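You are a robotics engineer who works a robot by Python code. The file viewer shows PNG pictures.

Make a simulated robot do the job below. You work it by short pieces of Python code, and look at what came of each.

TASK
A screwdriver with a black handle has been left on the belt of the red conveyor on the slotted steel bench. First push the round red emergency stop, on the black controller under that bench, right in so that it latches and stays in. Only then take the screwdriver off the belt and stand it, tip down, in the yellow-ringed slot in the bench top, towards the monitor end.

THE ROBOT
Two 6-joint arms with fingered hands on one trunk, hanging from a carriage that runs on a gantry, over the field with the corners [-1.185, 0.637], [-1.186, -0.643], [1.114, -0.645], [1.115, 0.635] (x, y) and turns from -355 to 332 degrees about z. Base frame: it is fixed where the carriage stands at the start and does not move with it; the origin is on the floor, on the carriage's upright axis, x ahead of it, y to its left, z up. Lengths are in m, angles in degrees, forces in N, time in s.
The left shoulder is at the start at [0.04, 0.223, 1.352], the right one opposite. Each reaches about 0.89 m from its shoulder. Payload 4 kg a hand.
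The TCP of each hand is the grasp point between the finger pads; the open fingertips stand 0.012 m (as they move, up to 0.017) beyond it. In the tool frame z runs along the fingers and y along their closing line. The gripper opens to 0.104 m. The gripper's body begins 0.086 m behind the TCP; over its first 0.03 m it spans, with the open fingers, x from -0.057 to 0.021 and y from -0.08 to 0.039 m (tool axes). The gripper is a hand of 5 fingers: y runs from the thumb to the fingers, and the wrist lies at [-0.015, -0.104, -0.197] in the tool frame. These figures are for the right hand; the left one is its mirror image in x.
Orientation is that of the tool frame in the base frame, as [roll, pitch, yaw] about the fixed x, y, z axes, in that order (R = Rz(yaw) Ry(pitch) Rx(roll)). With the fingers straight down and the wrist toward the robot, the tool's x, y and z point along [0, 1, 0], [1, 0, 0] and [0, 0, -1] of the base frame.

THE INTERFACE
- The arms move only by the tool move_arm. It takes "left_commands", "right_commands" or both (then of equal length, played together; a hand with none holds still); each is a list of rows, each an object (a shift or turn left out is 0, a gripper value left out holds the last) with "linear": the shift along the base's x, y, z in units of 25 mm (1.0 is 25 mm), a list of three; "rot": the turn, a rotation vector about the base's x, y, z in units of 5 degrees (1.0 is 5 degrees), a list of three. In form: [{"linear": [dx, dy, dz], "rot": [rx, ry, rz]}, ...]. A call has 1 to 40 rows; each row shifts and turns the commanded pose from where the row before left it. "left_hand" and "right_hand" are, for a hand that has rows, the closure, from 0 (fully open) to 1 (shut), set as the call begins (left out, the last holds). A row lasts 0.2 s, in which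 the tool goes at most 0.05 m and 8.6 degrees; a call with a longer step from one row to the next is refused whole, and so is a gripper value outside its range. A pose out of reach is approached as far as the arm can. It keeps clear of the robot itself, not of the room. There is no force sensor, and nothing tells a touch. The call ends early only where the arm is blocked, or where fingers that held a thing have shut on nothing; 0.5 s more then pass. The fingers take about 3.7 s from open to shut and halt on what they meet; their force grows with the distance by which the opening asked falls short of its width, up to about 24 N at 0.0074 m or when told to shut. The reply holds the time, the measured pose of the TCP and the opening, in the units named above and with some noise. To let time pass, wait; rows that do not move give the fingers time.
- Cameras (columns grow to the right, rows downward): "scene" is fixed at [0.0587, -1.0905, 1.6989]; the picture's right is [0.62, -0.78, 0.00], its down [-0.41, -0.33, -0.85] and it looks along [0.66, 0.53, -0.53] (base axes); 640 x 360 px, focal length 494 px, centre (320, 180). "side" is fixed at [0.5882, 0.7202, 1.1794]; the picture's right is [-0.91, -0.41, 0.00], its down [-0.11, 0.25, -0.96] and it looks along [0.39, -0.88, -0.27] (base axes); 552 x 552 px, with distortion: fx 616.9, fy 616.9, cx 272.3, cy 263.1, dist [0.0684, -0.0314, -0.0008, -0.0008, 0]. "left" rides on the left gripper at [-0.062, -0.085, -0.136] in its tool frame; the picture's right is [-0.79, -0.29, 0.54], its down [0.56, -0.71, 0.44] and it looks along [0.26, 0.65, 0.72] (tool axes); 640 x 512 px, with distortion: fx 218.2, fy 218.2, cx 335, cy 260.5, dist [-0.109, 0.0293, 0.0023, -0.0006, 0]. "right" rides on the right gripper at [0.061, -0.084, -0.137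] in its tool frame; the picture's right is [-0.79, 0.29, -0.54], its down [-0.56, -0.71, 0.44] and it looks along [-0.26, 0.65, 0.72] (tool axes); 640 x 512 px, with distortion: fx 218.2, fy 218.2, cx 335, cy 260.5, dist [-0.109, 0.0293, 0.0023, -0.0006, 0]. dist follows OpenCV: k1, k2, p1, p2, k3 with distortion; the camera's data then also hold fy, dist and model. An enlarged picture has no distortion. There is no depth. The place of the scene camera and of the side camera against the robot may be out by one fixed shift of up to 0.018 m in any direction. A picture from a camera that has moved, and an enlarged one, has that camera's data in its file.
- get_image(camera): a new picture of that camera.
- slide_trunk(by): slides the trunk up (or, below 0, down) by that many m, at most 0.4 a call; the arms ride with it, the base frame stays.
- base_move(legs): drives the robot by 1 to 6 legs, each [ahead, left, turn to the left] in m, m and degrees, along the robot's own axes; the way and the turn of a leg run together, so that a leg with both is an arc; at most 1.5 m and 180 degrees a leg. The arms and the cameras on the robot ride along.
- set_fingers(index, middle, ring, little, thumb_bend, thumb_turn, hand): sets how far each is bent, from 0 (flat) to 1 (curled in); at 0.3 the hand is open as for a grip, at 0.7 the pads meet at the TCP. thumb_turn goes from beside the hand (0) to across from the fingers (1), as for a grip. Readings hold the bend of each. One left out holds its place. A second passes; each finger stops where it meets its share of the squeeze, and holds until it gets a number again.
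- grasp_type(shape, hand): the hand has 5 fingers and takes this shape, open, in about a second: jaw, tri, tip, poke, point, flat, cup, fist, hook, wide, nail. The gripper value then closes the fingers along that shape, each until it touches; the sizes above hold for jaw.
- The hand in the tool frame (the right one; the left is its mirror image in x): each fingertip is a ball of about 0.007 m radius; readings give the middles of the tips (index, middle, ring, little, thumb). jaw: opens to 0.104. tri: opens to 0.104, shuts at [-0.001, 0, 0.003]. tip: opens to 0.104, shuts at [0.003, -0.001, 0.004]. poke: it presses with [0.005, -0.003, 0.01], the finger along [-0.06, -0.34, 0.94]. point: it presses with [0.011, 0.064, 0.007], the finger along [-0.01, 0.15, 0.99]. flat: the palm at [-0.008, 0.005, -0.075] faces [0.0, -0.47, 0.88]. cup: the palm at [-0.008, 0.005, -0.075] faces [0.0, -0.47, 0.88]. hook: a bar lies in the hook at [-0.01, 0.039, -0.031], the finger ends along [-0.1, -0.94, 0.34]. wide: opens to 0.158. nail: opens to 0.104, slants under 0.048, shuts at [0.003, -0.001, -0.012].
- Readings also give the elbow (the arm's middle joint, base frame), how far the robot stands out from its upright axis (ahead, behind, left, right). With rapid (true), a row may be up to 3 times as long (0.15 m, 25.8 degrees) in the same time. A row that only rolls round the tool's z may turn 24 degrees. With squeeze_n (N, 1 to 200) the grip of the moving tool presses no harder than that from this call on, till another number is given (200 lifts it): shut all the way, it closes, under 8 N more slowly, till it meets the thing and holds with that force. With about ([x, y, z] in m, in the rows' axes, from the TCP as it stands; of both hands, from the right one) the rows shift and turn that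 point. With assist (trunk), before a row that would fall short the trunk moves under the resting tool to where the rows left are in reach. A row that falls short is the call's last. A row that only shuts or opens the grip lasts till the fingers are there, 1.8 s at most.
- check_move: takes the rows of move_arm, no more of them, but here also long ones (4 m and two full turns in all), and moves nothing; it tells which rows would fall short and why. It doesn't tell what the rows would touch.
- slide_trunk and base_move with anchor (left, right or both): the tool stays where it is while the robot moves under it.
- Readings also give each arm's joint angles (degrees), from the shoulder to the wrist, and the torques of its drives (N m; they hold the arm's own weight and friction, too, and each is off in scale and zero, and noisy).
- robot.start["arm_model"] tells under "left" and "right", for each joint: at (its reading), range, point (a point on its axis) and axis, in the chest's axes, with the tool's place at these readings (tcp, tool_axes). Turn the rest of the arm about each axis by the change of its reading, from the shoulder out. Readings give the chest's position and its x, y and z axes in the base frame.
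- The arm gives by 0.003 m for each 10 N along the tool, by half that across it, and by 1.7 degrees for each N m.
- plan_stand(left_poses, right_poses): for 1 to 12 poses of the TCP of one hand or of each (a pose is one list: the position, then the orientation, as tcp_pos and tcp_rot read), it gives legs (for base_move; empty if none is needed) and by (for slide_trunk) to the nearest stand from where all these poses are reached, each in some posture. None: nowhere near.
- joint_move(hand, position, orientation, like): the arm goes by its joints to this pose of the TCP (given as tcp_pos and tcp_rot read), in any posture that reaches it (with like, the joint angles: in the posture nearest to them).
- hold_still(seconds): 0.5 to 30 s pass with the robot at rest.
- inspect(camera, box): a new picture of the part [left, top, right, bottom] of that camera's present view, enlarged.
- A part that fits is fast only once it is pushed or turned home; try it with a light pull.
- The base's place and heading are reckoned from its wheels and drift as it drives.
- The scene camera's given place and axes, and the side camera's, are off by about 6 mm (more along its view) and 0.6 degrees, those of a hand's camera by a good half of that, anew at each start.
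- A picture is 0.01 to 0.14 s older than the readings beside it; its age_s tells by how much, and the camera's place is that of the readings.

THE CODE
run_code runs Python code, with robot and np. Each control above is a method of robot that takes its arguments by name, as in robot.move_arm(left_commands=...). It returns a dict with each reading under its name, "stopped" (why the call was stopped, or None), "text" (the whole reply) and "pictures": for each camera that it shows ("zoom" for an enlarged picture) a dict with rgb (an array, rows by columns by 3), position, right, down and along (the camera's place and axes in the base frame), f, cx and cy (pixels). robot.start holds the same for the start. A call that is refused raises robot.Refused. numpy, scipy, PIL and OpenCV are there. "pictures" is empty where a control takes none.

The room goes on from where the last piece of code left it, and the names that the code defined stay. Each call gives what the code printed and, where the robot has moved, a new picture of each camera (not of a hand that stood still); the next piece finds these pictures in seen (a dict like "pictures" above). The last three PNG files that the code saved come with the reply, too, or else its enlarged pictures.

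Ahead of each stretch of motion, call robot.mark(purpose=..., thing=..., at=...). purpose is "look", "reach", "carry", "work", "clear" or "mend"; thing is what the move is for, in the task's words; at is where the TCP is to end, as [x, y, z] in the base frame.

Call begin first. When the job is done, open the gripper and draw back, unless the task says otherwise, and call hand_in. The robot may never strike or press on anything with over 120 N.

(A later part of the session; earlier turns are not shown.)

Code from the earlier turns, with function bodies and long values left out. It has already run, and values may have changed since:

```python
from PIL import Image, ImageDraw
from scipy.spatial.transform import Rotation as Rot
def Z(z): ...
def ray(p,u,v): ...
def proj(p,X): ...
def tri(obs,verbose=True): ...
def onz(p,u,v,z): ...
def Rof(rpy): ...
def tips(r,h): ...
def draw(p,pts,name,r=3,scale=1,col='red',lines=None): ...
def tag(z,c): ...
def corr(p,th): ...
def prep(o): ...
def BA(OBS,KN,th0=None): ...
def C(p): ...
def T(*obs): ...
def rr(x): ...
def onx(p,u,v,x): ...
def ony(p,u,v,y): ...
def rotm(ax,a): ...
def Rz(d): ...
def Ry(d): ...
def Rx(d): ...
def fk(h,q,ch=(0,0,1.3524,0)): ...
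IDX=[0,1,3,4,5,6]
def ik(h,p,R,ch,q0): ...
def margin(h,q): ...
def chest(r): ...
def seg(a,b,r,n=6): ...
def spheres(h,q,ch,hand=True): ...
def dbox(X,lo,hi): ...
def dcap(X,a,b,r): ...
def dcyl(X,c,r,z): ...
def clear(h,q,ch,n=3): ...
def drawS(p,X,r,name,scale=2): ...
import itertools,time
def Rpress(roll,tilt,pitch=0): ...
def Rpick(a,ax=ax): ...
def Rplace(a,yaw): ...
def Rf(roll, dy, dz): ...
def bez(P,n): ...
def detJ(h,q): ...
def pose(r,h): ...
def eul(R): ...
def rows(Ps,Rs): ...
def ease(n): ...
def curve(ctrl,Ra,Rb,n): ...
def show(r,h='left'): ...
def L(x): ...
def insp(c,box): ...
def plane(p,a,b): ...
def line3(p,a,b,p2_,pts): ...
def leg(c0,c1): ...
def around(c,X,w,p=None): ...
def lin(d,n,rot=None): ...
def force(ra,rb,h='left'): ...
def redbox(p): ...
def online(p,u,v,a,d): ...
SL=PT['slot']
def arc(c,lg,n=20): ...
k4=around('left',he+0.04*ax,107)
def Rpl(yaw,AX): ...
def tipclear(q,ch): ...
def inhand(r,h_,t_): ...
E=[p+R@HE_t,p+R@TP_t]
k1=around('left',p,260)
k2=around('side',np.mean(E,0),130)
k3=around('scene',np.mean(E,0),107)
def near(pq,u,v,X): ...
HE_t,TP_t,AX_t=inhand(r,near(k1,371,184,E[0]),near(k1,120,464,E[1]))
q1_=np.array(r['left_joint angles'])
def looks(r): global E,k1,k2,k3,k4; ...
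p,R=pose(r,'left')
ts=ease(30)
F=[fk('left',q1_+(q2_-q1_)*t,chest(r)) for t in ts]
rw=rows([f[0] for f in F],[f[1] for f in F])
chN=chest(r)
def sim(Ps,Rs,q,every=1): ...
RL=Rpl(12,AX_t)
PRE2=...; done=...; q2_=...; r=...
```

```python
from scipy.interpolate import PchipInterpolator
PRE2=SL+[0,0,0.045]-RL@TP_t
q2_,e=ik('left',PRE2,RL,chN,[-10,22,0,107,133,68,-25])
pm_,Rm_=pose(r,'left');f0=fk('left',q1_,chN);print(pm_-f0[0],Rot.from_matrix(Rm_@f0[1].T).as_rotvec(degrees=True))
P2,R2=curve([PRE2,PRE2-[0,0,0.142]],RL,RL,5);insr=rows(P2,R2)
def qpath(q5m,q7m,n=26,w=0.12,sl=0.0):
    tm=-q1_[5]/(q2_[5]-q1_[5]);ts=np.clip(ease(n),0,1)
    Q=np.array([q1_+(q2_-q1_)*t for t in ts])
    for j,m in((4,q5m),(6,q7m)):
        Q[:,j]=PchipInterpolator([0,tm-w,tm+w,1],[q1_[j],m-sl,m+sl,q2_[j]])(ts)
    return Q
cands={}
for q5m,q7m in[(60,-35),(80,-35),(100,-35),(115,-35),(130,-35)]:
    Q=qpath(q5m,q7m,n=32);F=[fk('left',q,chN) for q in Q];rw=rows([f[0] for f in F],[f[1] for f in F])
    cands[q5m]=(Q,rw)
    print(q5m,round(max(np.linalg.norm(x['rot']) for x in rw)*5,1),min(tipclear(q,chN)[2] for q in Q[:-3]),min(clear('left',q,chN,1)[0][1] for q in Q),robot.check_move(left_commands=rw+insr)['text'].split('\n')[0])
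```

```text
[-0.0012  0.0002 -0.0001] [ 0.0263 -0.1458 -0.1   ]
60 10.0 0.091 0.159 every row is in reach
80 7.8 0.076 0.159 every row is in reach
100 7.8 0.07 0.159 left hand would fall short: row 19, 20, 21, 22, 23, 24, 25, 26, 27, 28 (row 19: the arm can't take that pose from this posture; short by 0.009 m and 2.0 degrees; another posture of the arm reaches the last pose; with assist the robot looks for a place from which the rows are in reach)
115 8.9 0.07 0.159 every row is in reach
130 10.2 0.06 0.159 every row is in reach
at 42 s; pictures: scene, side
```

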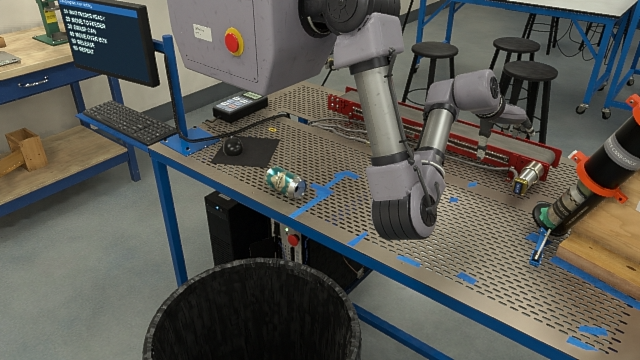

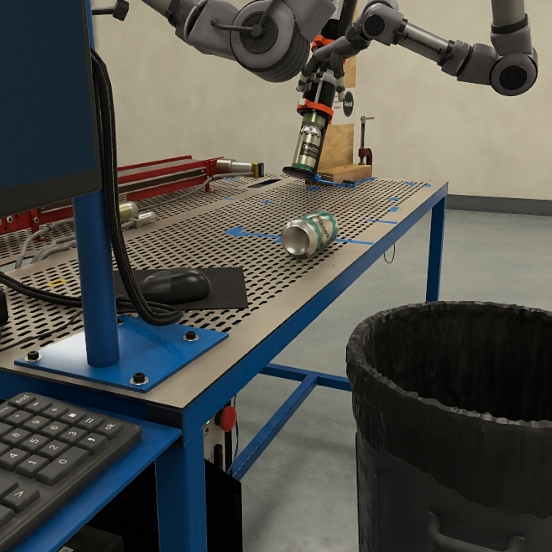

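```python
def posik(q,P):
    q=np.array(q,float)
    for it in range(30):
        pp_,RR,PP,A=fk('left',q,chN);e=P-pp_
        if np.linalg.norm(e)<1e-6: break
        J=np.array([np.cross(A[i],pp_-PP[i]) for i in(0,1,3)]).T;q[[0,1,3]]+=np.degrees(np.linalg.solve(J,e))*0.8
    return q
res={}
for q5m in(60,70,80):
  for n in(32,35):
    Q=qpath(q5m,-35,n=n)
    Pl,_=curve([f0[0],[1.36,-0.06,1.21],PRE2],RL,RL,n)
    Q=np.array([posik(q,P_) for q,P_ in zip(Q,Pl)])
    F=[fk('left',q,chN) for q in Q];rw=rows([f[0] for f in F],[f[1] for f in F])
    oks=[]
    for pert in([0,0,0],[0.08,0.08,0],[-0.08,-0.08,0],[0,0,0.08]):
        r2_=[dict(x) for x in rw];r2_[0]['linear']=list(np.array(r2_[0]['linear'])+pert);r2_[0]['rot']=list(np.array(r2_[0]['rot'])+pert)
        oks.append('every row' in robot.check_move(left_commands=r2_+insr)['text'])
    res[q5m,n]=(Q,rw)
    print(q5m,n,round(max(np.linalg.norm(x['rot']) for x in rw)*5,1),round(sum(np.linalg.norm(x['rot']) for x in rw)*5),min(tipclear(q,chN)[2] for q in Q[:-3]),min(clear('left',q,chN,1)[0][1] for q in Q),oks)
print(np.round(res[70,35][0][::3]))
```

```text
60 32 11.1 174 0.047 0.13 [True, True, True, True]
60 35 10.1 174 0.047 0.13 [True, True, True, False]
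70 32 10.0 172 0.048 0.136 [True, False, True, False]
70 35 9.1 172 0.048 0.136 [True, True, True, False]
80 32 9.1 170 0.05 0.123 [True, False, True, False]
80 35 8.3 170 0.05 0.123 [True, False, True, False]
[[ 29.  13.   0.  92.  34. -88. -48.]
 [ 25.  16.   0.  96.  39. -81. -46.]
 [ 21.  22.   0.  99.  48. -71. -43.]
 [ 15.  28.   0. 101.  57. -58. -40.]
 [  9.  33.   0. 102.  65. -43. -37.]
 [  2.  36.   0. 103.  69. -26. -35.]
 [ -4.  36.   0. 104.  70.  -9. -35.]
 [ -8.  31.   0. 103.  70.   8. -35.]
 [-10.  24.   0. 101.  72.  25. -35.]
 [ -9.  20.   0. 100.  86.  39. -33.]
 [ -9.  20.   0. 104. 107.  51. -31.]
 [-10.  25.   0. 107. 126.  61. -30.]]
at 42 s; pictures: scene, side
```

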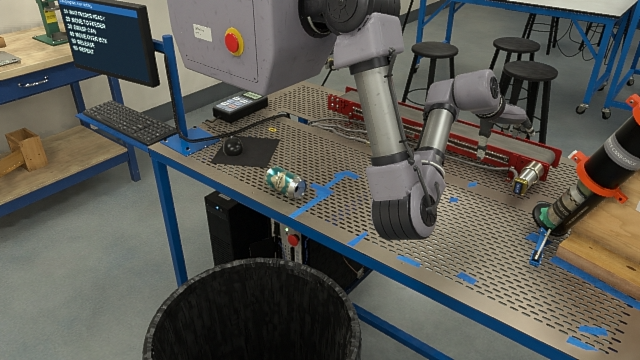

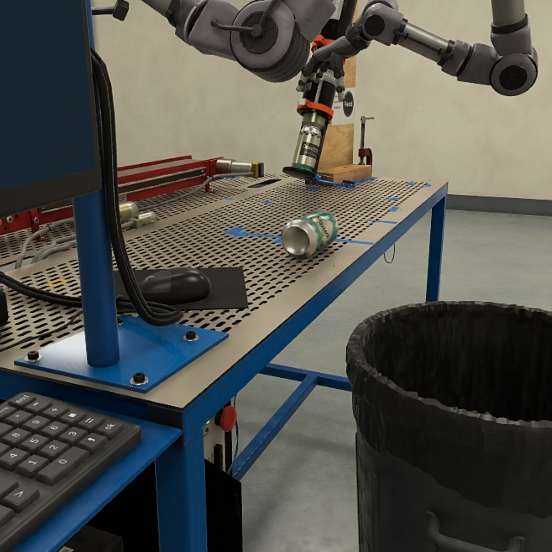

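```python
from scipy.interpolate import CubicHermiteSpline
def nullv(q):
    pp_,RR,P,A=fk('left',q,chN);J=np.array([np.r_[np.cross(A[i],pp_-P[i]),0.2*A[i]] for i in IDX]).T
    return np.linalg.svd(J)[2][-1]
def build(q5m,q7m,s5,s7,mix,step=8.2):
    tm=-q1_[5]/(q2_[5]-q1_[5]);ts=np.linspace(0,1,161)
    Q=np.array([q1_+(q2_-q1_)*t for t in ts])
    for j,m,sl in((4,q5m,s5),(6,q7m,s7)):
        a0=(m-q1_[j])/tm;a1=(q2_[j]-m)/(1-tm)
        Q[:,j]=CubicHermiteSpline([0,tm,1],[q1_[j],m,q2_[j]],[1.5*a0-.5*sl,sl,1.5*a1-.5*sl])(ts)
    if mix:
        Pl=bez([f0[0],[1.36,-0.06,1.23],PRE2],161);Q=np.array([q+mix*(posik(q,P_)-q) for q,P_ in zip(Q,Pl)])
    F=[fk('left',q,chN) for q in Q]
    ds=np.array([max(Rot.from_matrix(F[i+1][1]@F[i][1].T).magnitude()*180/np.pi,np.linalg.norm(F[i+1][0]-F[i][0])/0.004) for i in range(160)])
    S=np.r_[0,np.cumsum(ds)];ramp=[0.35,0.7];n=int(np.ceil(S[-1]/step-2*sum(ramp)))
    w=np.array(ramp+[1]*n+ramp[::-1]);sv=np.r_[0,np.cumsum(w)]/w.sum()*S[-1]
    dets=np.array([detJ('left',q) for q in Q]);i=np.argmin(np.abs(dets));v=(Q[i+1]-Q[i-1])[IDX];v/=np.linalg.norm(v)
    nv=nullv(Q[i]);nv*=np.sign(nv[3])
    return np.array([[np.interp(x,S,Q[:,j]) for j in range(7)] for x in sv]),v@nv
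rng=np.random.default_rng(0);res={};t0=time.time()
for q5m,q7m,s5,s7,mix in[(75,-38,30,30,0.5),(75,-38,10,40,0.5),(75,-38,-10,50,0.5),(75,-38,50,20,0.5),(65,-38,10,30,0.5),(85,-38,10,50,0.5)]:
    Q,c=build(q5m,q7m,s5,s7,mix);F=[fk('left',q,chN) for q in Q];rw=rows([f[0] for f in F],[f[1] for f in F])
    k=int(np.argmin(np.abs(Q[:,5])));oks=[]
    for j in range(8):
        r2_=[dict(x) for x in rw]
        if j>1:
            r2_[0]['linear']=list(np.array(r2_[0]['linear'])+rng.normal(0,0.07,3));r2_[0]['rot']=list(np.array(r2_[0]['rot'])+rng.normal(0,0.07,3))
        if j%2:
            r2_=r2_[:k-4]+[{kk:[x/2 for x in vv] for kk,vv in x.items()} for x in r2_[k-4:k+4] for _ in(0,1)]+r2_[k+4:]
        oks.append(int('every row' in robot.check_move(left_commands=r2_+insr)['text']))
    res[q5m,s5,s7]=(Q,rw)
    print((q5m,s5,s7),'null',round(c,2),len(rw),round(max(np.linalg.norm(x['rot']) for x in rw)*5,1),min(tipclear(q,chN)[2] for q in Q[:-3]),min(clear('left',q,chN,1)[0][1] for q in Q),oks,round(time.time()-t0))
```

```text
(75, 30, 30) null 0.13 23 8.1 0.07 0.159 [1, 0, 0, 1, 1, 0, 1, 1] 1
(75, 10, 40) null 0.02 23 8.1 0.07 0.159 [1, 1, 0, 0, 1, 1, 1, 1] 2
(75, -10, 50) null -0.09 23 8.2 0.071 0.159 [1, 0, 1, 1, 0, 1, 1, 0] 4
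(75, 50, 20) null 0.23 23 8.1 0.07 0.159 [1, 1, 1, 0, 0, 1, 0, 0] 5
(65, 10, 30) null 0.12 24 7.9 0.067 0.159 [1, 1, 1, 1, 0, 1, 1, 1] 6
(85, 10, 50) null -0.1 23 8.1 0.073 0.159 [1, 0, 0, 1, 0, 1, 1, 1] 7
at 42 s; pictures: scene, side
```

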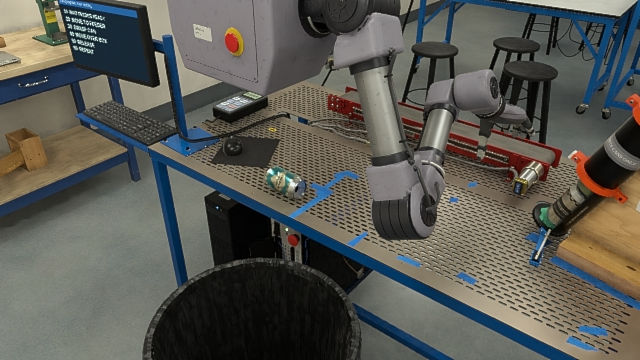

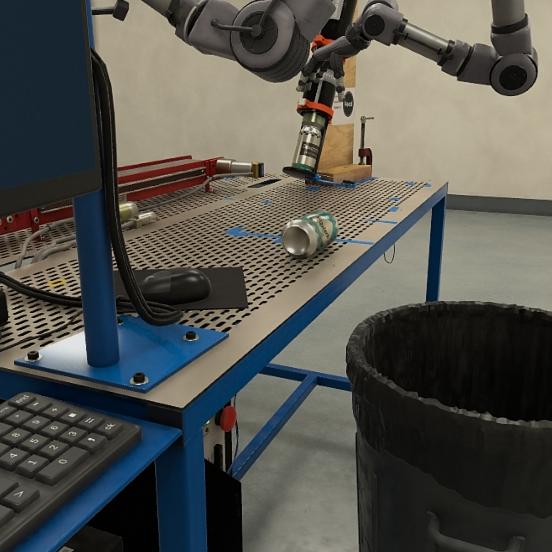

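```python
def biased(Q,delta):
    F=[fk('left',q,chN) for q in Q];dets=np.array([detJ('left',q) for q in Q]);i=int(np.where(dets<0)[0][0])-1
    t=dets[i]/(dets[i]-dets[i+1]);qs=Q[i]+(Q[i+1]-Q[i])*t
    pp_,RR,P,A=fk('left',qs,chN);J=np.array([np.r_[np.cross(A[k],pp_-P[k]),0.2*A[k]] for k in IDX]).T
    u=np.linalg.svd(J)[0][:,-1]
    er=[ik('left',pp_+sg*0.005*u[:3],Rot.from_rotvec(sg*0.005*u[3:]/0.2).as_matrix()@RR,chN,qs+[0,0,0,0,3,1,-3])[1] for sg in(1,-1)]
    u=u*(1 if er[0]>er[1] else -1)
    w=np.exp(-((np.arange(len(Q))-(i+t))/3.5)**2);w[0]=w[-1]=0
    return rows([f[0]+delta*k*u[:3] for f,k in zip(F,w)],[Rot.from_rotvec(delta*k*u[3:]/0.2).as_matrix()@f[1] for f,k in zip(F,w)]),u,er
def trial(rw,k,n=12):
    oks=[];msg=set()
    for j in range(n):
        r2_=[dict(x) for x in rw]
        if j>1:
            r2_[0]['linear']=list(np.array(r2_[0]['linear'])+rng.normal(0,0.05,3));r2_[0]['rot']=list(np.array(r2_[0]['rot'])+rng.normal(0,0.05,3))
        if j%2: r2_=r2_[:k-4]+[{kk:[x/2 for x in vv] for kk,vv in x.items()} for x in r2_[k-4:k+4] for _ in(0,1)]+r2_[k+4:]
        tx=robot.check_move(left_commands=r2_+insr)['text'];oks.append(int('every row' in tx))
        if not oks[-1]: msg.add(tx[:170])
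    return oks,list(msg)[:1]
for key in[(75,10,40),(65,10,30)]:
    Q=res[key][0];k=int(np.argmin(np.abs(Q[:,5])))
    for delta in(-0.002,0.001,0.002,0.003,0.005):
        rw,u,er=biased(Q,delta);print(key,delta,*trial(rw,k))
    print(u,er)
```

```text
(75, 10, 40) -0.002 [0, 0, 0, 0, 0, 0, 0, 0, 0, 0, 0, 0] ["left hand would fall short: row 12, 13, 14, 15 (row 12: the arm can't take that pose from this posture; short by 0.012 m and 6.0 degrees; another posture of the arm reach"]
(75, 10, 40) 0.001 [1, 1, 1, 0, 0, 1, 0, 1, 1, 1, 1, 1] ["left hand would fall short: row 16 (row 16: the arm can't take that pose from this posture; short by 0.01 m and 4.0 degrees; another posture of the arm reaches the last p"]
(75, 10, 40) 0.002 [0, 1, 0, 0, 0, 1, 0, 1, 0, 0, 0, 0] ["left hand would fall short: row 15 (row 15: the arm can't take that pose from this posture; short by 0.005 m and 2.0 degrees; another posture of the arm reaches the last "]
(75, 10, 40) 0.003 [0, 0, 0, 0, 0, 0, 0, 0, 0, 1, 0, 0] ["left hand would fall short: row 15 (row 15: the arm can't take that pose from this posture; short by 0.005 m and 2.0 degrees; another posture of the arm reaches the last "]
(75, 10, 40) 0.005 [0, 0, 0, 0, 0, 0, 0, 0, 0, 0, 0, 0] ["left hand would fall short: row 11, 12, 13 (row 11: the arm can't take that pose from this posture; short by 0.016 m and 7.0 degrees; another posture of the arm reaches t"]
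[ 0.0838  0.14   -0.311  -0.0155 -0.7637 -0.5415] [np.float64(1.4242146787179423e-06), np.float64(0.00654687440831343)]
(65, 10, 30) -0.002 [0, 0, 1, 0, 0, 1, 0, 0, 1, 0, 0, 0] ["left hand would fall short: row 12, 13, 14, 15 (row 12: the arm can't take that pose from this posture; short by 0.013 m and 7.0 degrees; another posture of the arm reach"]
(65, 10, 30) 0.001 [1, 1, 0, 1, 0, 0, 1, 1, 0, 1, 1, 1] ["left hand would fall short: row 11 (row 11: the arm can't take that pose from this posture; short by 0.008 m and 3.0 degrees; another posture of the arm reaches the last "]
(65, 10, 30) 0.002 [0, 1, 1, 0, 0, 1, 0, 1, 1, 0, 1, 1] ["left hand would fall short: row 11 (row 11: the arm can't take that pose from this posture; short by 0.008 m and 3.0 degrees; another posture of the arm reaches the last "]
(65, 10, 30) 0.003 [0, 0, 0, 0, 0, 1, 0, 0, 0, 0, 0, 0] ["left hand would fall short: row 11 (row 11: the arm can't take that pose from this posture; short by 0.009 m and 4.0 degrees; another posture of the arm reaches the last "]
(65, 10, 30) 0.005 [0, 0, 0, 0, 0, 0, 0, 0, 0, 0, 0, 0] ["left hand would fall short: row 11, 12, 13 (row 11: the arm can't take that pose from this posture; short by 0.017 m and 7.0 degrees; another posture of the arm reaches t"]
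[ 0.1122  0.1151 -0.3159  0.0363 -0.7341 -0.5781] [np.float64(2.6327018268625212e-06), np.float64(0.007277407521253088)]
at 42 s; pictures: scene, side
```

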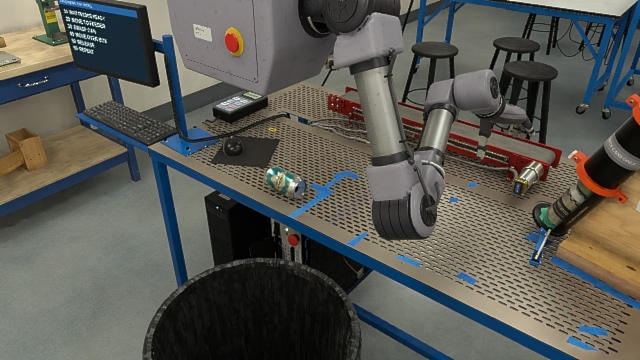

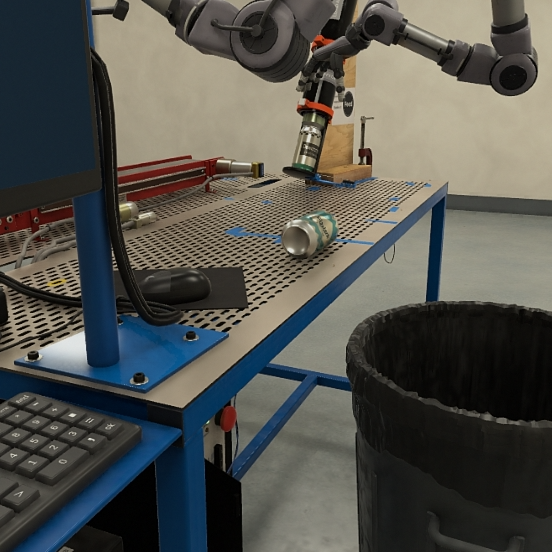

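```python
best=[];t0=time.time()
for q5m,q7m,s5,s7,mix in[(55,-40,0,20,0.5),(55,-40,0,20,1),(60,-38,0,0,1),(65,-38,10,30,0.5),(65,-38,-20,30,0.8),(75,-38,10,40,0.5),(115,-35,10,20,0.3)]:
    Q,c=build(q5m,q7m,s5,s7,mix);k=int(np.argmin(np.abs(Q[:,5])))
    for delta in(0,0.0005,0.001):
        rw,u,er=biased(Q,delta)
        if len(rw)>27: continue
        oks,msg=trial(rw,k,14);mx=max(np.linalg.norm(x['rot']) for x in rw)*5
        best.append((sum(oks)+5*oks[0]+2*oks[1],mx,(q5m,s5,s7,mix,delta),Q,rw))
        print((q5m,s5,s7,mix,delta),len(rw),round(mx,1),oks,min(tipclear(q,chN)[2] for q in Q[:-3]),min(clear('left',q,chN,1)[0][1] for q in Q))
print(time.time()-t0)
```

```text
(55, 0, 20, 0.5, 0) 24 8.1 [1, 1, 1, 1, 1, 1, 1, 1, 1, 1, 1, 1, 1, 1] 0.066 0.159
(55, 0, 20, 0.5, 0.0005) 24 8.1 [1, 1, 1, 1, 0, 1, 1, 1, 1, 0, 1, 1, 1, 1] 0.066 0.159
(55, 0, 20, 0.5, 0.001) 24 8.1 [1, 1, 1, 0, 1, 1, 1, 1, 1, 1, 1, 1, 1, 1] 0.066 0.159
(55, 0, 20, 1, 0) 24 8.0 [1, 1, 1, 1, 1, 1, 1, 1, 1, 0, 1, 0, 0, 1] 0.052 0.141
(55, 0, 20, 1, 0.0005) 24 8.0 [1, 1, 1, 1, 1, 1, 1, 1, 1, 0, 1, 1, 1, 1] 0.052 0.141
(55, 0, 20, 1, 0.001) 24 8.0 [1, 1, 1, 1, 0, 1, 1, 0, 1, 0, 1, 1, 0, 1] 0.052 0.141
(60, 0, 0, 1, 0) 24 7.9 [1, 1, 1, 1, 0, 1, 1, 1, 1, 1, 1, 1, 1, 1] 0.052 0.144
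(60, 0, 0, 1, 0.0005) 24 7.9 [1, 1, 1, 1, 1, 1, 1, 0, 1, 1, 1, 1, 1, 1] 0.052 0.144
(60, 0, 0, 1, 0.001) 24 7.9 [1, 1, 1, 1, 1, 1, 1, 1, 1, 1, 0, 0, 0, 1] 0.052 0.144
(65, 10, 30, 0.5, 0) 24 7.9 [1, 1, 1, 1, 1, 1, 1, 1, 1, 1, 1, 1, 0, 1] 0.067 0.159
(65, 10, 30, 0.5, 0.0005) 24 7.9 [1, 1, 1, 1, 1, 1, 1, 1, 1, 1, 1, 1, 1, 1] 0.067 0.159
(65, 10, 30, 0.5, 0.001) 24 7.9 [1, 1, 1, 1, 1, 1, 1, 1, 1, 1, 1, 1, 1, 1] 0.067 0.159
(65, -20, 30, 0.8, 0) 24 7.8 [1, 1, 1, 1, 0, 1, 1, 1, 1, 1, 1, 1, 1, 1] 0.059 0.156
(65, -20, 30, 0.8, 0.0005) 24 7.8 [1, 1, 1, 1, 0, 1, 1, 1, 0, 1, 1, 0, 1, 1] 0.059 0.156
(65, -20, 30, 0.8, 0.001) 24 7.9 [1, 1, 1, 1, 1, 1, 1, 1, 1, 1, 1, 1, 1, 1] 0.059 0.156
(75, 10, 40, 0.5, 0) 23 8.1 [1, 1, 0, 0, 1, 1, 1, 0, 0, 1, 1, 0, 1, 0] 0.07 0.159
(75, 10, 40, 0.5, 0.0005) 23 8.1 [1, 1, 1, 0, 1, 1, 1, 1, 1, 1, 1, 1, 0, 1] 0.07 0.159
(75, 10, 40, 0.5, 0.001) 23 8.1 [1, 1, 1, 1, 1, 1, 0, 1, 1, 0, 1, 1, 1, 1] 0.07 0.159
(115, 10, 20, 0.3, 0) 24 8.1 [0, 0, 1, 1, 0, 1, 0, 0, 1, 1, 0, 1, 0, 1] 0.083 0.159
(115, 10, 20, 0.3, 0.0005) 24 8.1 [0, 0, 1, 0, 1, 0, 0, 0, 0, 0, 0, 0, 1, 1] 0.083 0.159
(115, 10, 20, 0.3, 0.001) 24 8.1 [0, 0, 0, 1, 0, 0, 1, 0, 0, 0, 1, 0, 0, 0] 0.083 0.159
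33.06159782409668
at 42 s; pictures: scene, side
```

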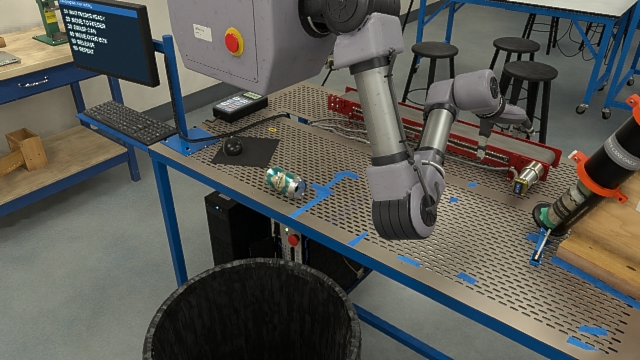

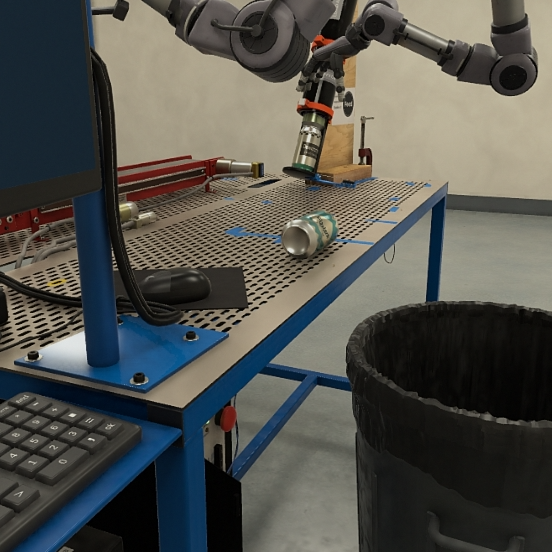

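```python
b=[x for x in best if x[2]==(65,10,30,0.5,0.0005)][0];Q,rw=b[3],b[4]
tx=robot.check_move(left_commands=rw+insr)['text'];assert 'every row' in tx,tx
robot.mark(purpose='carry',thing='screwdriver',at=L(PRE2))
r=robot.move_arm(left_commands=rw);print(r['text']);r13=r;print(PRE2,eul(RL));looks(r)
```

```text
t: 47.0
left_tcp_pos: [1.229, 0.0526, 1.1011]
left_tcp_rot: [166.8, 70.1, 179.3]
left_gripper_width: 0.0148
left_shape: jaw
left_bend: [0.65, 0.65, 0.66, 0.69, 0.61, 1.0]
left_fingertips: [[-0.0067, 0.0136, 0.0041], [0.0092, 0.0144, 0.0033], [0.0264, 0.0118, -0.0005], [0.0452, 0.0105, -0.0117], [-0.0007, -0.0194, 0.0026]]
left_joint angles: [-10.0, 27.2, 0.0, 108.6, 134.2, 64.5, -29.1]
left_joint torques: [7.38, 7.05, -1.04, 6.96, -0.77, -0.45, 0.17]
left_elbow: [0.7569, -0.0326, 1.1961]
right_tcp_pos: [1.1222, -0.7794, 1.1508]
right_tcp_rot: [168.2, 0.0, 77.9]
right_gripper_width: 0.1038
right_shape: jaw
right_bend: [0.3, 0.3, 0.3, 0.3, 0.3, 0.98]
right_fingertips: [[0.0111, 0.058, 0.0032], [-0.0105, 0.0588, 0.0042], [-0.031, 0.0589, 0.0001], [-0.0559, 0.0546, -0.0184], [-0.0003, -0.0587, 0.0029]]
right_joint angles: [-16.3, 26.0, 0.0, 134.9, 4.2, -70.8, 28.5]
right_joint torques: [5.18, 4.68, -0.49, 4.78, -0.86, 0.7, 0.0]
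right_elbow: [0.69, -0.7833, 1.1969]
left joints allow a turn about the tool's z of: [290.0, -30.0]
trunk travel left (down, up): [-0.675, 0.125]
robot x, y, heading: [0.7195, -0.4043, -2.3]
stands out: [0.509, 0.094, 0.526, 0.445]
chest position: [0.7224, -0.4079, 1.5019]
chest axes: [[0.9992, -0.0406, -0.0001], [0.0406, 0.9992, -0.0001], [0.0001, 0.0001, 1.0]]
[1.2295 0.0538 1.1017] [167.24901913673298, 70.3352071434947, 179.88797570468827]
at 47 s; pictures: scene, left, side, a.png, b.png, c.png
```

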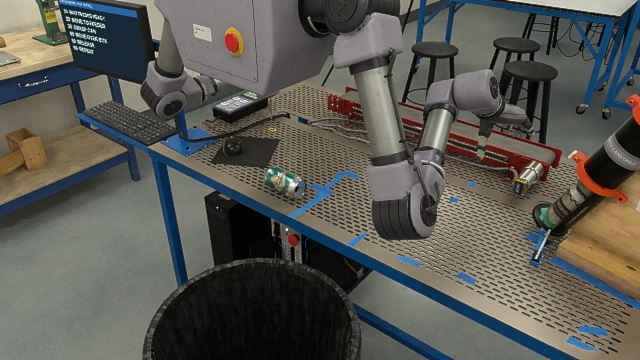

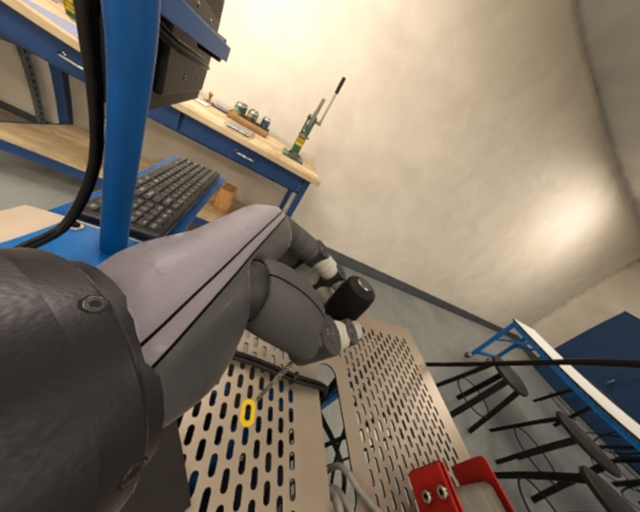

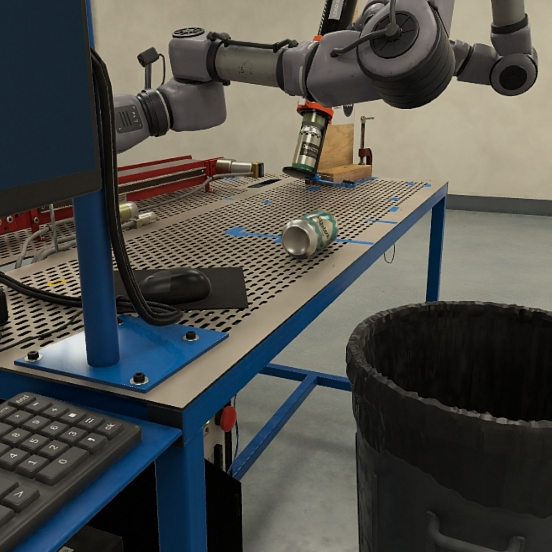

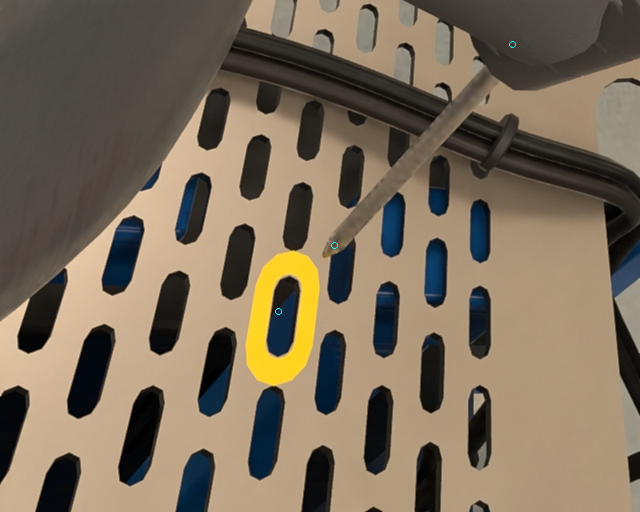

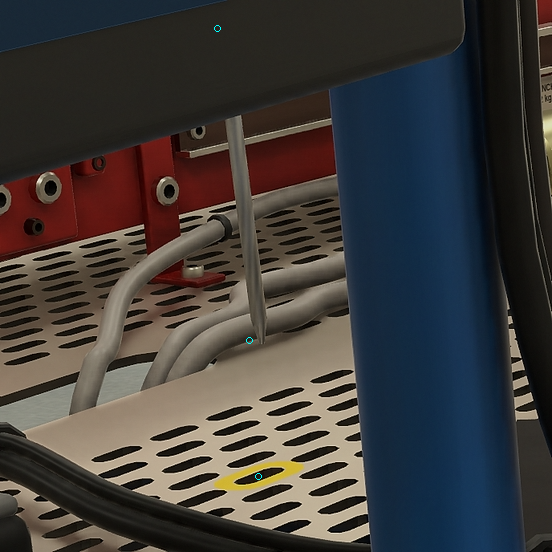

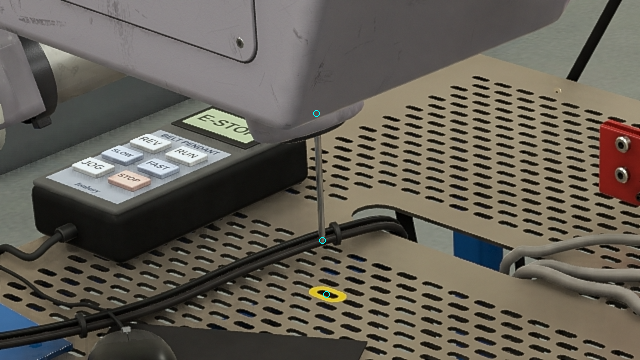

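```python
def crop(p,c,w,name,sc=4,pts=None):
    im=Image.fromarray(np.array(p['rgb']).astype(np.uint8));x0,y0=int(c[0]-w/2),int(c[1]-w/2)
    im=im.crop((x0,y0,x0+w,y0+w)).resize((w*sc,w*sc),Image.BICUBIC);d=ImageDraw.Draw(im)
    for x in range((x0//20+1)*20,x0+w,20): d.line([((x-x0+.5)*sc,0),((x-x0+.5)*sc,8)],fill='cyan');d.text(((x-x0)*sc-6,10),str(x),fill='cyan')
    for y in range((y0//20+1)*20,y0+w,20): d.line([(0,(y-y0+.5)*sc),(8,(y-y0+.5)*sc)],fill='cyan');d.text((10,(y-y0)*sc-3),str(y),fill='cyan')
    for u,v in (pts if pts is not None else []):
        u=(u-x0+.5)*sc;v=(v-y0+.5)*sc;d.ellipse([u-2,v-2,u+2,v+2],outline='red')
    im.save(name)
crop(k1,(320,280),220,'a.png',pts=[(324,257),(283.5,316)])
crop(k2,(258,390),220,'b.png',pts=[(261,346),(259,476)])
crop(k3,(322,220),180,'c.png',pts=[(322.5,243),(327,294),(317.5,140)])
```

```text
at 47 s; pictures: a.png, b.png, c.png
```

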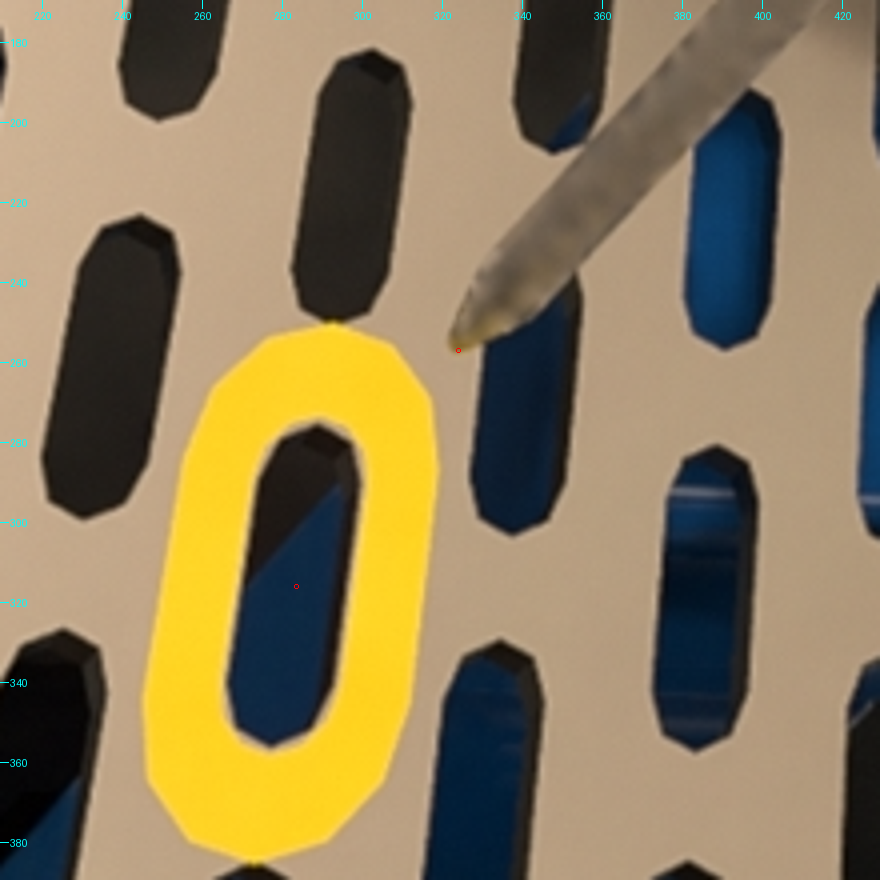

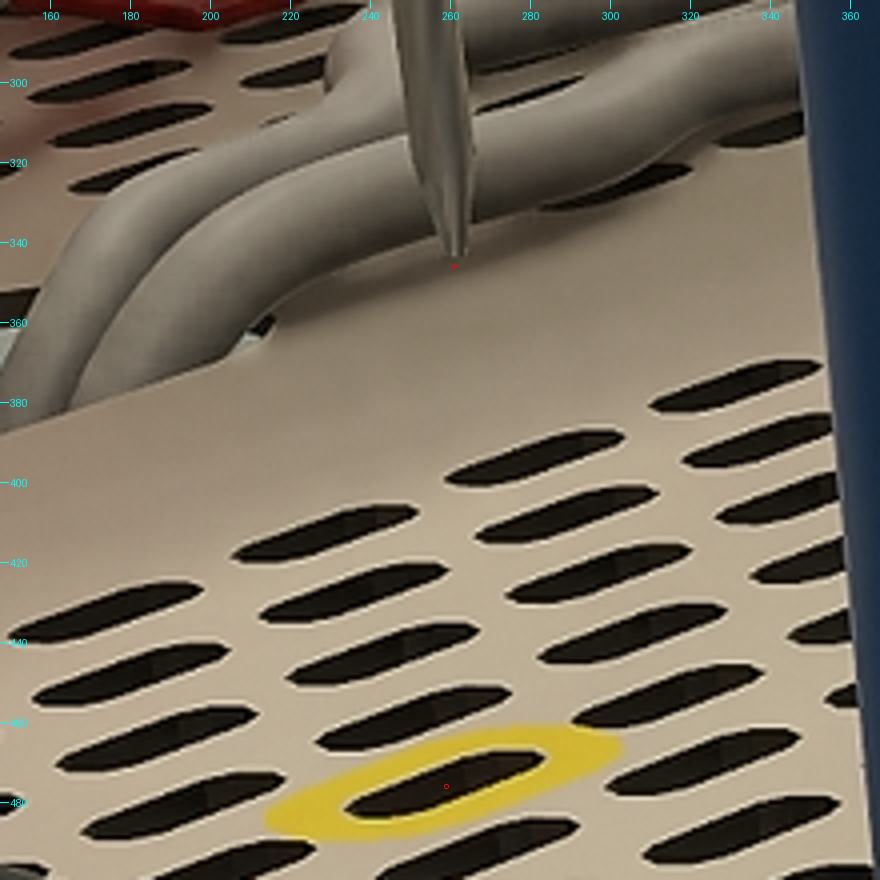

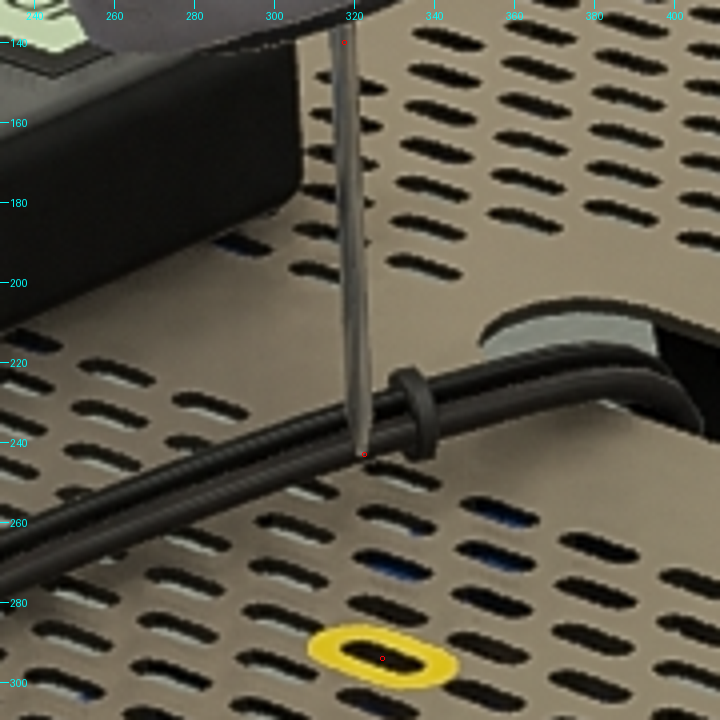

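```python
tipF=T((k2,261,343.5),(k3,321.7,243.3));slF=T((k2,258.5,475.4),(k3,327.2,293.6))
# register the hand camera on the slot
o,dd=ray(C(k1),283,315);off=slF-(o+dd*(slF[2]-o[2])/dd[2]);print('hand-camera offset',off)
def CH(pq):
    q=C(pq);q['position']=q['position']+off;return q
tipA=tri([(C(k2),261,343.5),(C(k3),321.7,243.3),(CH(k1),324,255.5)])
print('tip-slot',tipF-slF,tipA-slF)
print('slot ends',onz(CH(k1),289,275.5,slF[2]),onz(CH(k1),277.5,356,slF[2]),'sides',onz(CH(k1),270.5,315,slF[2]),onz(CH(k1),296,315,slF[2]))
N=np.array([plane(k2,(261,343.5),(234,120))[1],plane(k3,(321.7,243.3),(317,140))[1],plane(k1,(324,255.5),(402.5,170))[1],plane(k1,(324,255.5),(490,74))[1]])
dS=np.linalg.svd(N)[2][-1];dS*=-np.sign(dS[2]);print('shaft',dS,N@dS,np.degrees(np.arccos(-dS[2])))
d2=np.cross(N[0],N[1]);print(d2/np.linalg.norm(d2))
draw(CH(k4),[tipA-0.198*dS,tipA],'a.png',col='cyan')
```

```text
[1.223  0.0488 0.9338] res [0.0001, 0.0001]
[1.2278 0.0507 0.8906] res [0.0003, 0.0003]
hand-camera offset [-0.0008  0.0003  0.    ]
[1.2231 0.0487 0.9338] res [0.0001, 0.0001, 0.0001]
tip-slot [-0.0048 -0.0019  0.0431] [-0.0047 -0.002   0.0431]
slot ends [1.2278 0.0603 0.8906] [1.2279 0.0412 0.8906] sides [1.2244 0.0506 0.8906] [1.2314 0.0508 0.8906]
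shaft [-0.0208 -0.0053 -0.9998] [ 0.0002 -0.0025  0.0018  0.0007] 1.230736517363606
[0.0189 0.007  0.9998]
at 47 s; pictures: a.png
```

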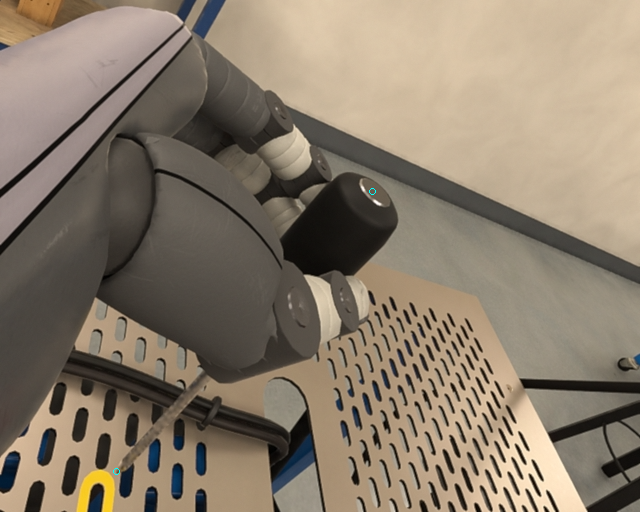

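```python
SL=slF
HE_t,TP_t,AX_t=inhand(r,tipA-0.198*dS,tipA)
p,R=pose(r,'left');Rn=Rot.align_vectors([[0,0,-1]],[dS])[0].as_matrix()@R
pn_=SL+[0,0,0.005]-Rn@TP_t
robot.mark(purpose='carry',thing='screwdriver',at=L(pn_-[0,0,0.101]))
r=robot.move_arm(left_commands=rows(*curve([p,pn_],R,Rn,5)));show(r);r14=r;print(pn_)
def looks2(r,h=0.04):
    global k1,k2,k3,k4,E
    p,R=pose(r,'left');E=[p+R@HE_t,p+R@TP_t,p+R@(HE_t+0.101*AX_t),SL]
    V=[[SL,SL+[0,0,0.11]]]
    k4=around('left',p,260)
    k1=around('left',SL,130);draw(C(k1),E,'a.png',col='cyan')
    k2=around('side',SL+[0,0,h],100);draw(C(k2),E,'b.png',col='cyan',scale=2,lines=V)
    k3=around('scene',SL+[0,0,h],107);draw(C(k3),E,'c.png',col='cyan',scale=2,lines=V)
looks2(r)
```

```text
inhand [-0.0282 -0.     -0.0124] [ 0.1593 -0.0156  0.0492] [ 0.9471 -0.0787  0.311 ] 0.19800000000000015
stopped None t 48.4 {'left_tcp_pos': [1.2298, 0.0554, 1.0658], 'left_tcp_rot': [165.8, 71.3, 178.4], 'left_gripper_width': 0.0148, 'left_shape': 'jaw', 'left_bend': [0.65, 0.65, 0.66, 0.69, 0.61, 1.0], 'left_fingertips': [[-0.0067, 0.0136, 0.0041], [0.0092, 0.0144, 0.0033], [0.0264, 0.0118, -0.0005], [0.0452, 0.0105, -0.0117], [-0.0007, -0.0194, 0.0026]], 'left_joint angles': [-9.1, 23.3, 0.0, 101.3, 127.4, 58.9, -23.4], 'left_joint torques': [7.77, 6.88, -1.14, 7.03, -0.62, -0.2, 0.23], 'left_elbow': [0.757, -0.0514, 1.1839], "left joints allow a turn about the tool's z of": [280.0, -40.0], 'robot x, y, heading': [0.7195, -0.4043, -2.3], 'chest position': [0.7224, -0.408, 1.5019]}
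[1.2302 0.0537 1.0631]
at 48 s; pictures: scene, left, side, a.png, b.png, c.png
```

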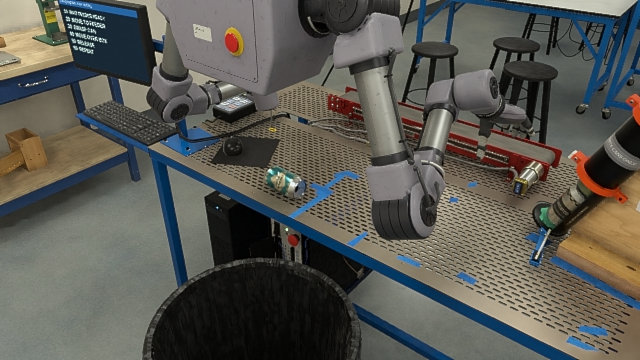

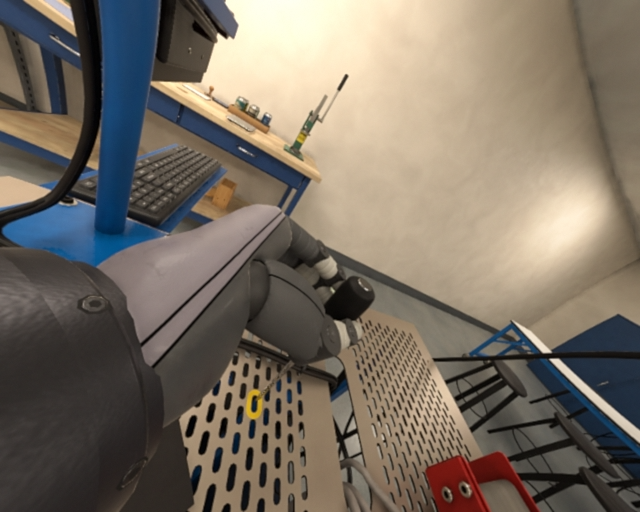

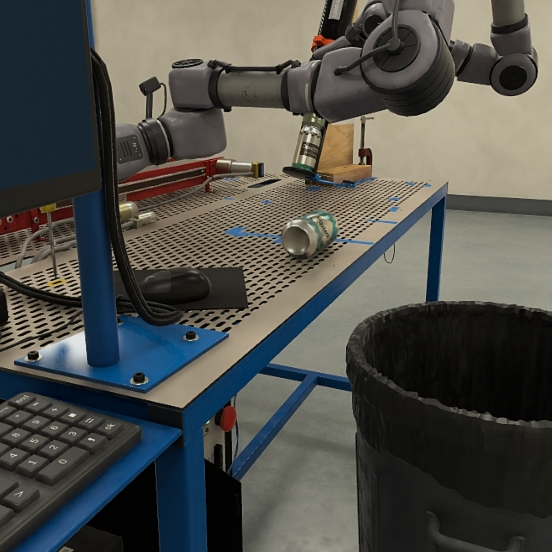

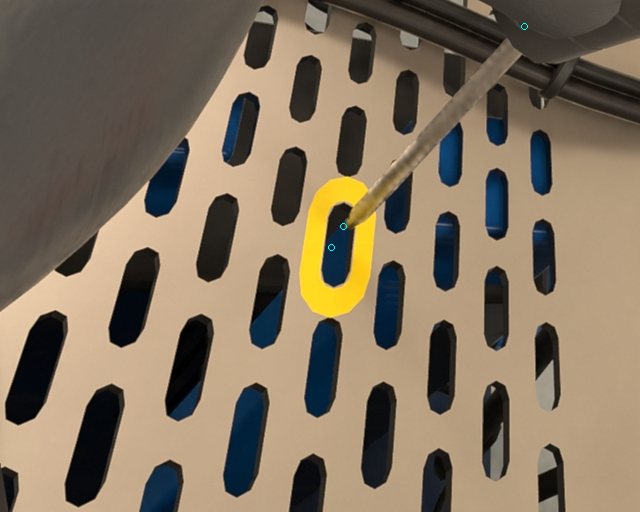

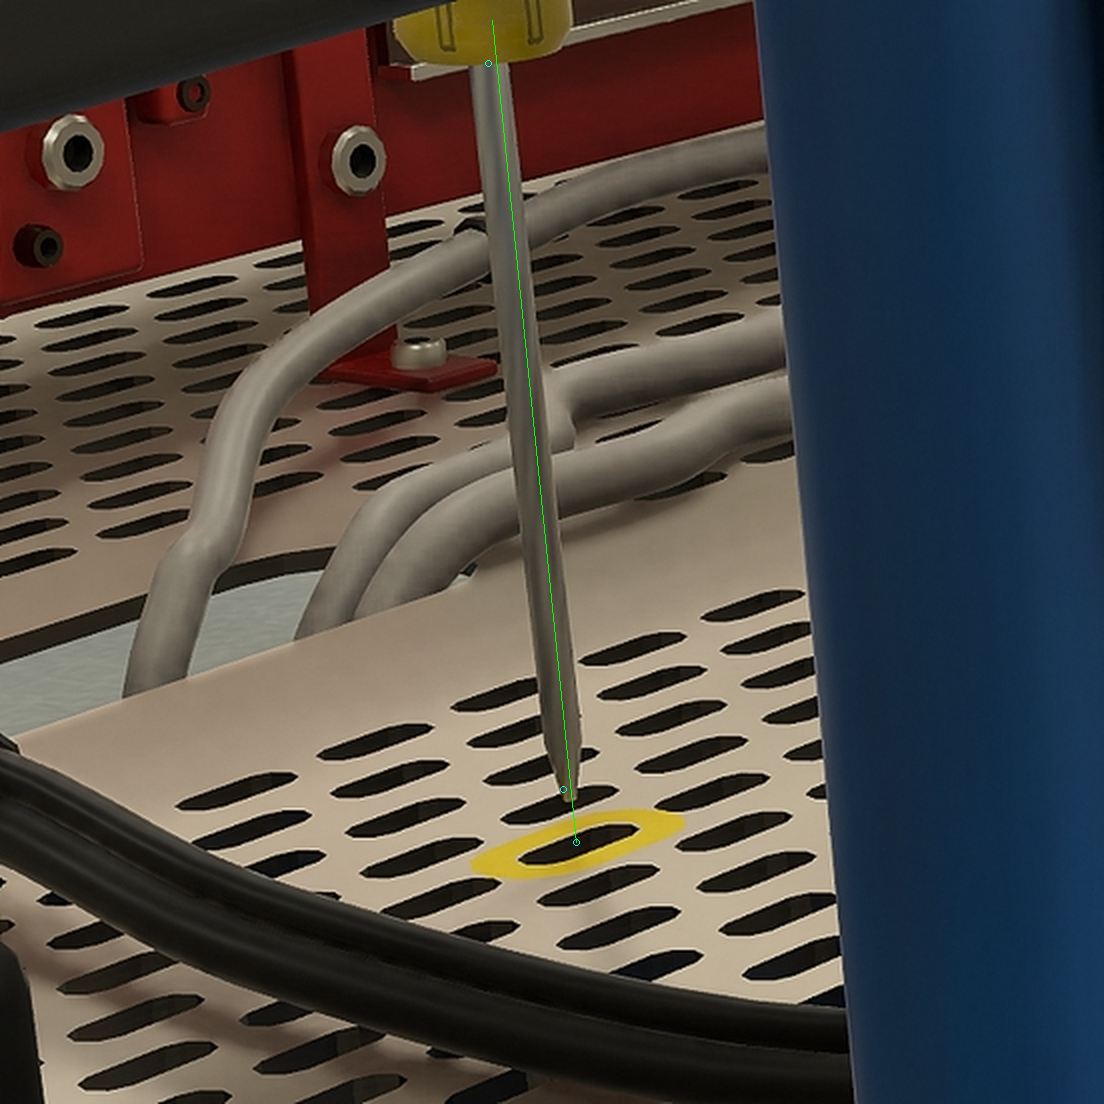

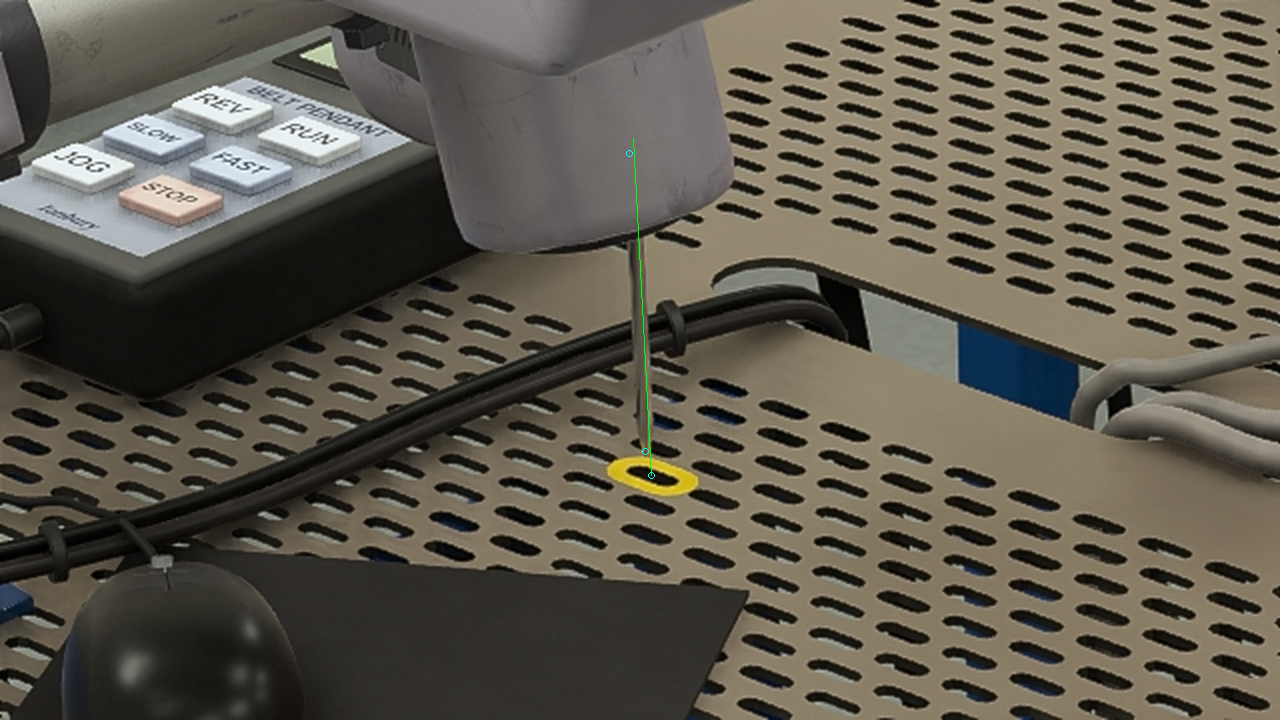

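```python
tipF=T((k2,570/2,801/2),(k3,646.5/2,455/2));print(tipF-SL)
hc=online(k2,489/2,61/2,SL,np.array([0,0,1.]));print('collar height',hc)
dd=np.array([0.0,-0.001,-(hc[0]-0.003)])
robot.mark(purpose='carry',thing='screwdriver',at=L(pose(r,'left')[0]+dd))
r=robot.move_arm(left_commands=lin(dd,13));show(r);r15=r;print(pose(r,'left')[0]-pose(r14,'left')[0],force(r14,r))
looks2(r,0.05)
```

```text
[1.2272 0.0518 0.897 ] res [0.0004, 0.0004]
[-0.0006  0.0012  0.0064]
collar height (np.float64(0.1047), np.float64(0.0008))
stopped None t 51.5 {'left_tcp_pos': [1.2298, 0.054, 0.9616], 'left_tcp_rot': [165.8, 71.3, 178.4], 'left_gripper_width': 0.0149, 'left_shape': 'jaw', 'left_bend': [0.66, 0.65, 0.67, 0.69, 0.61, 1.0], 'left_fingertips': [[-0.0071, 0.0131, 0.0037], [0.0092, 0.0144, 0.0033], [0.0264, 0.0118, -0.0005], [0.0452, 0.0105, -0.0117], [-0.0007, -0.0194, 0.0026]], 'left_joint angles': [-2.7, 14.7, 0.0, 77.4, 107.8, 48.8, -5.2], 'left_joint torques': [9.0, 4.48, -1.34, 6.9, -0.84, 0.09, 0.25], 'left_elbow': [0.7875, -0.1006, 1.1693], "left joints allow a turn about the tool's z of": [120.0, -50.0], 'robot x, y, heading': [0.7195, -0.4043, -2.3], 'chest position': [0.7224, -0.4079, 1.5019]}
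[ 0.     -0.0014 -0.1042] [-2.6911 -1.4817  2.0565]
at 51 s; pictures: scene, left, side, a.png, b.png, c.png
```

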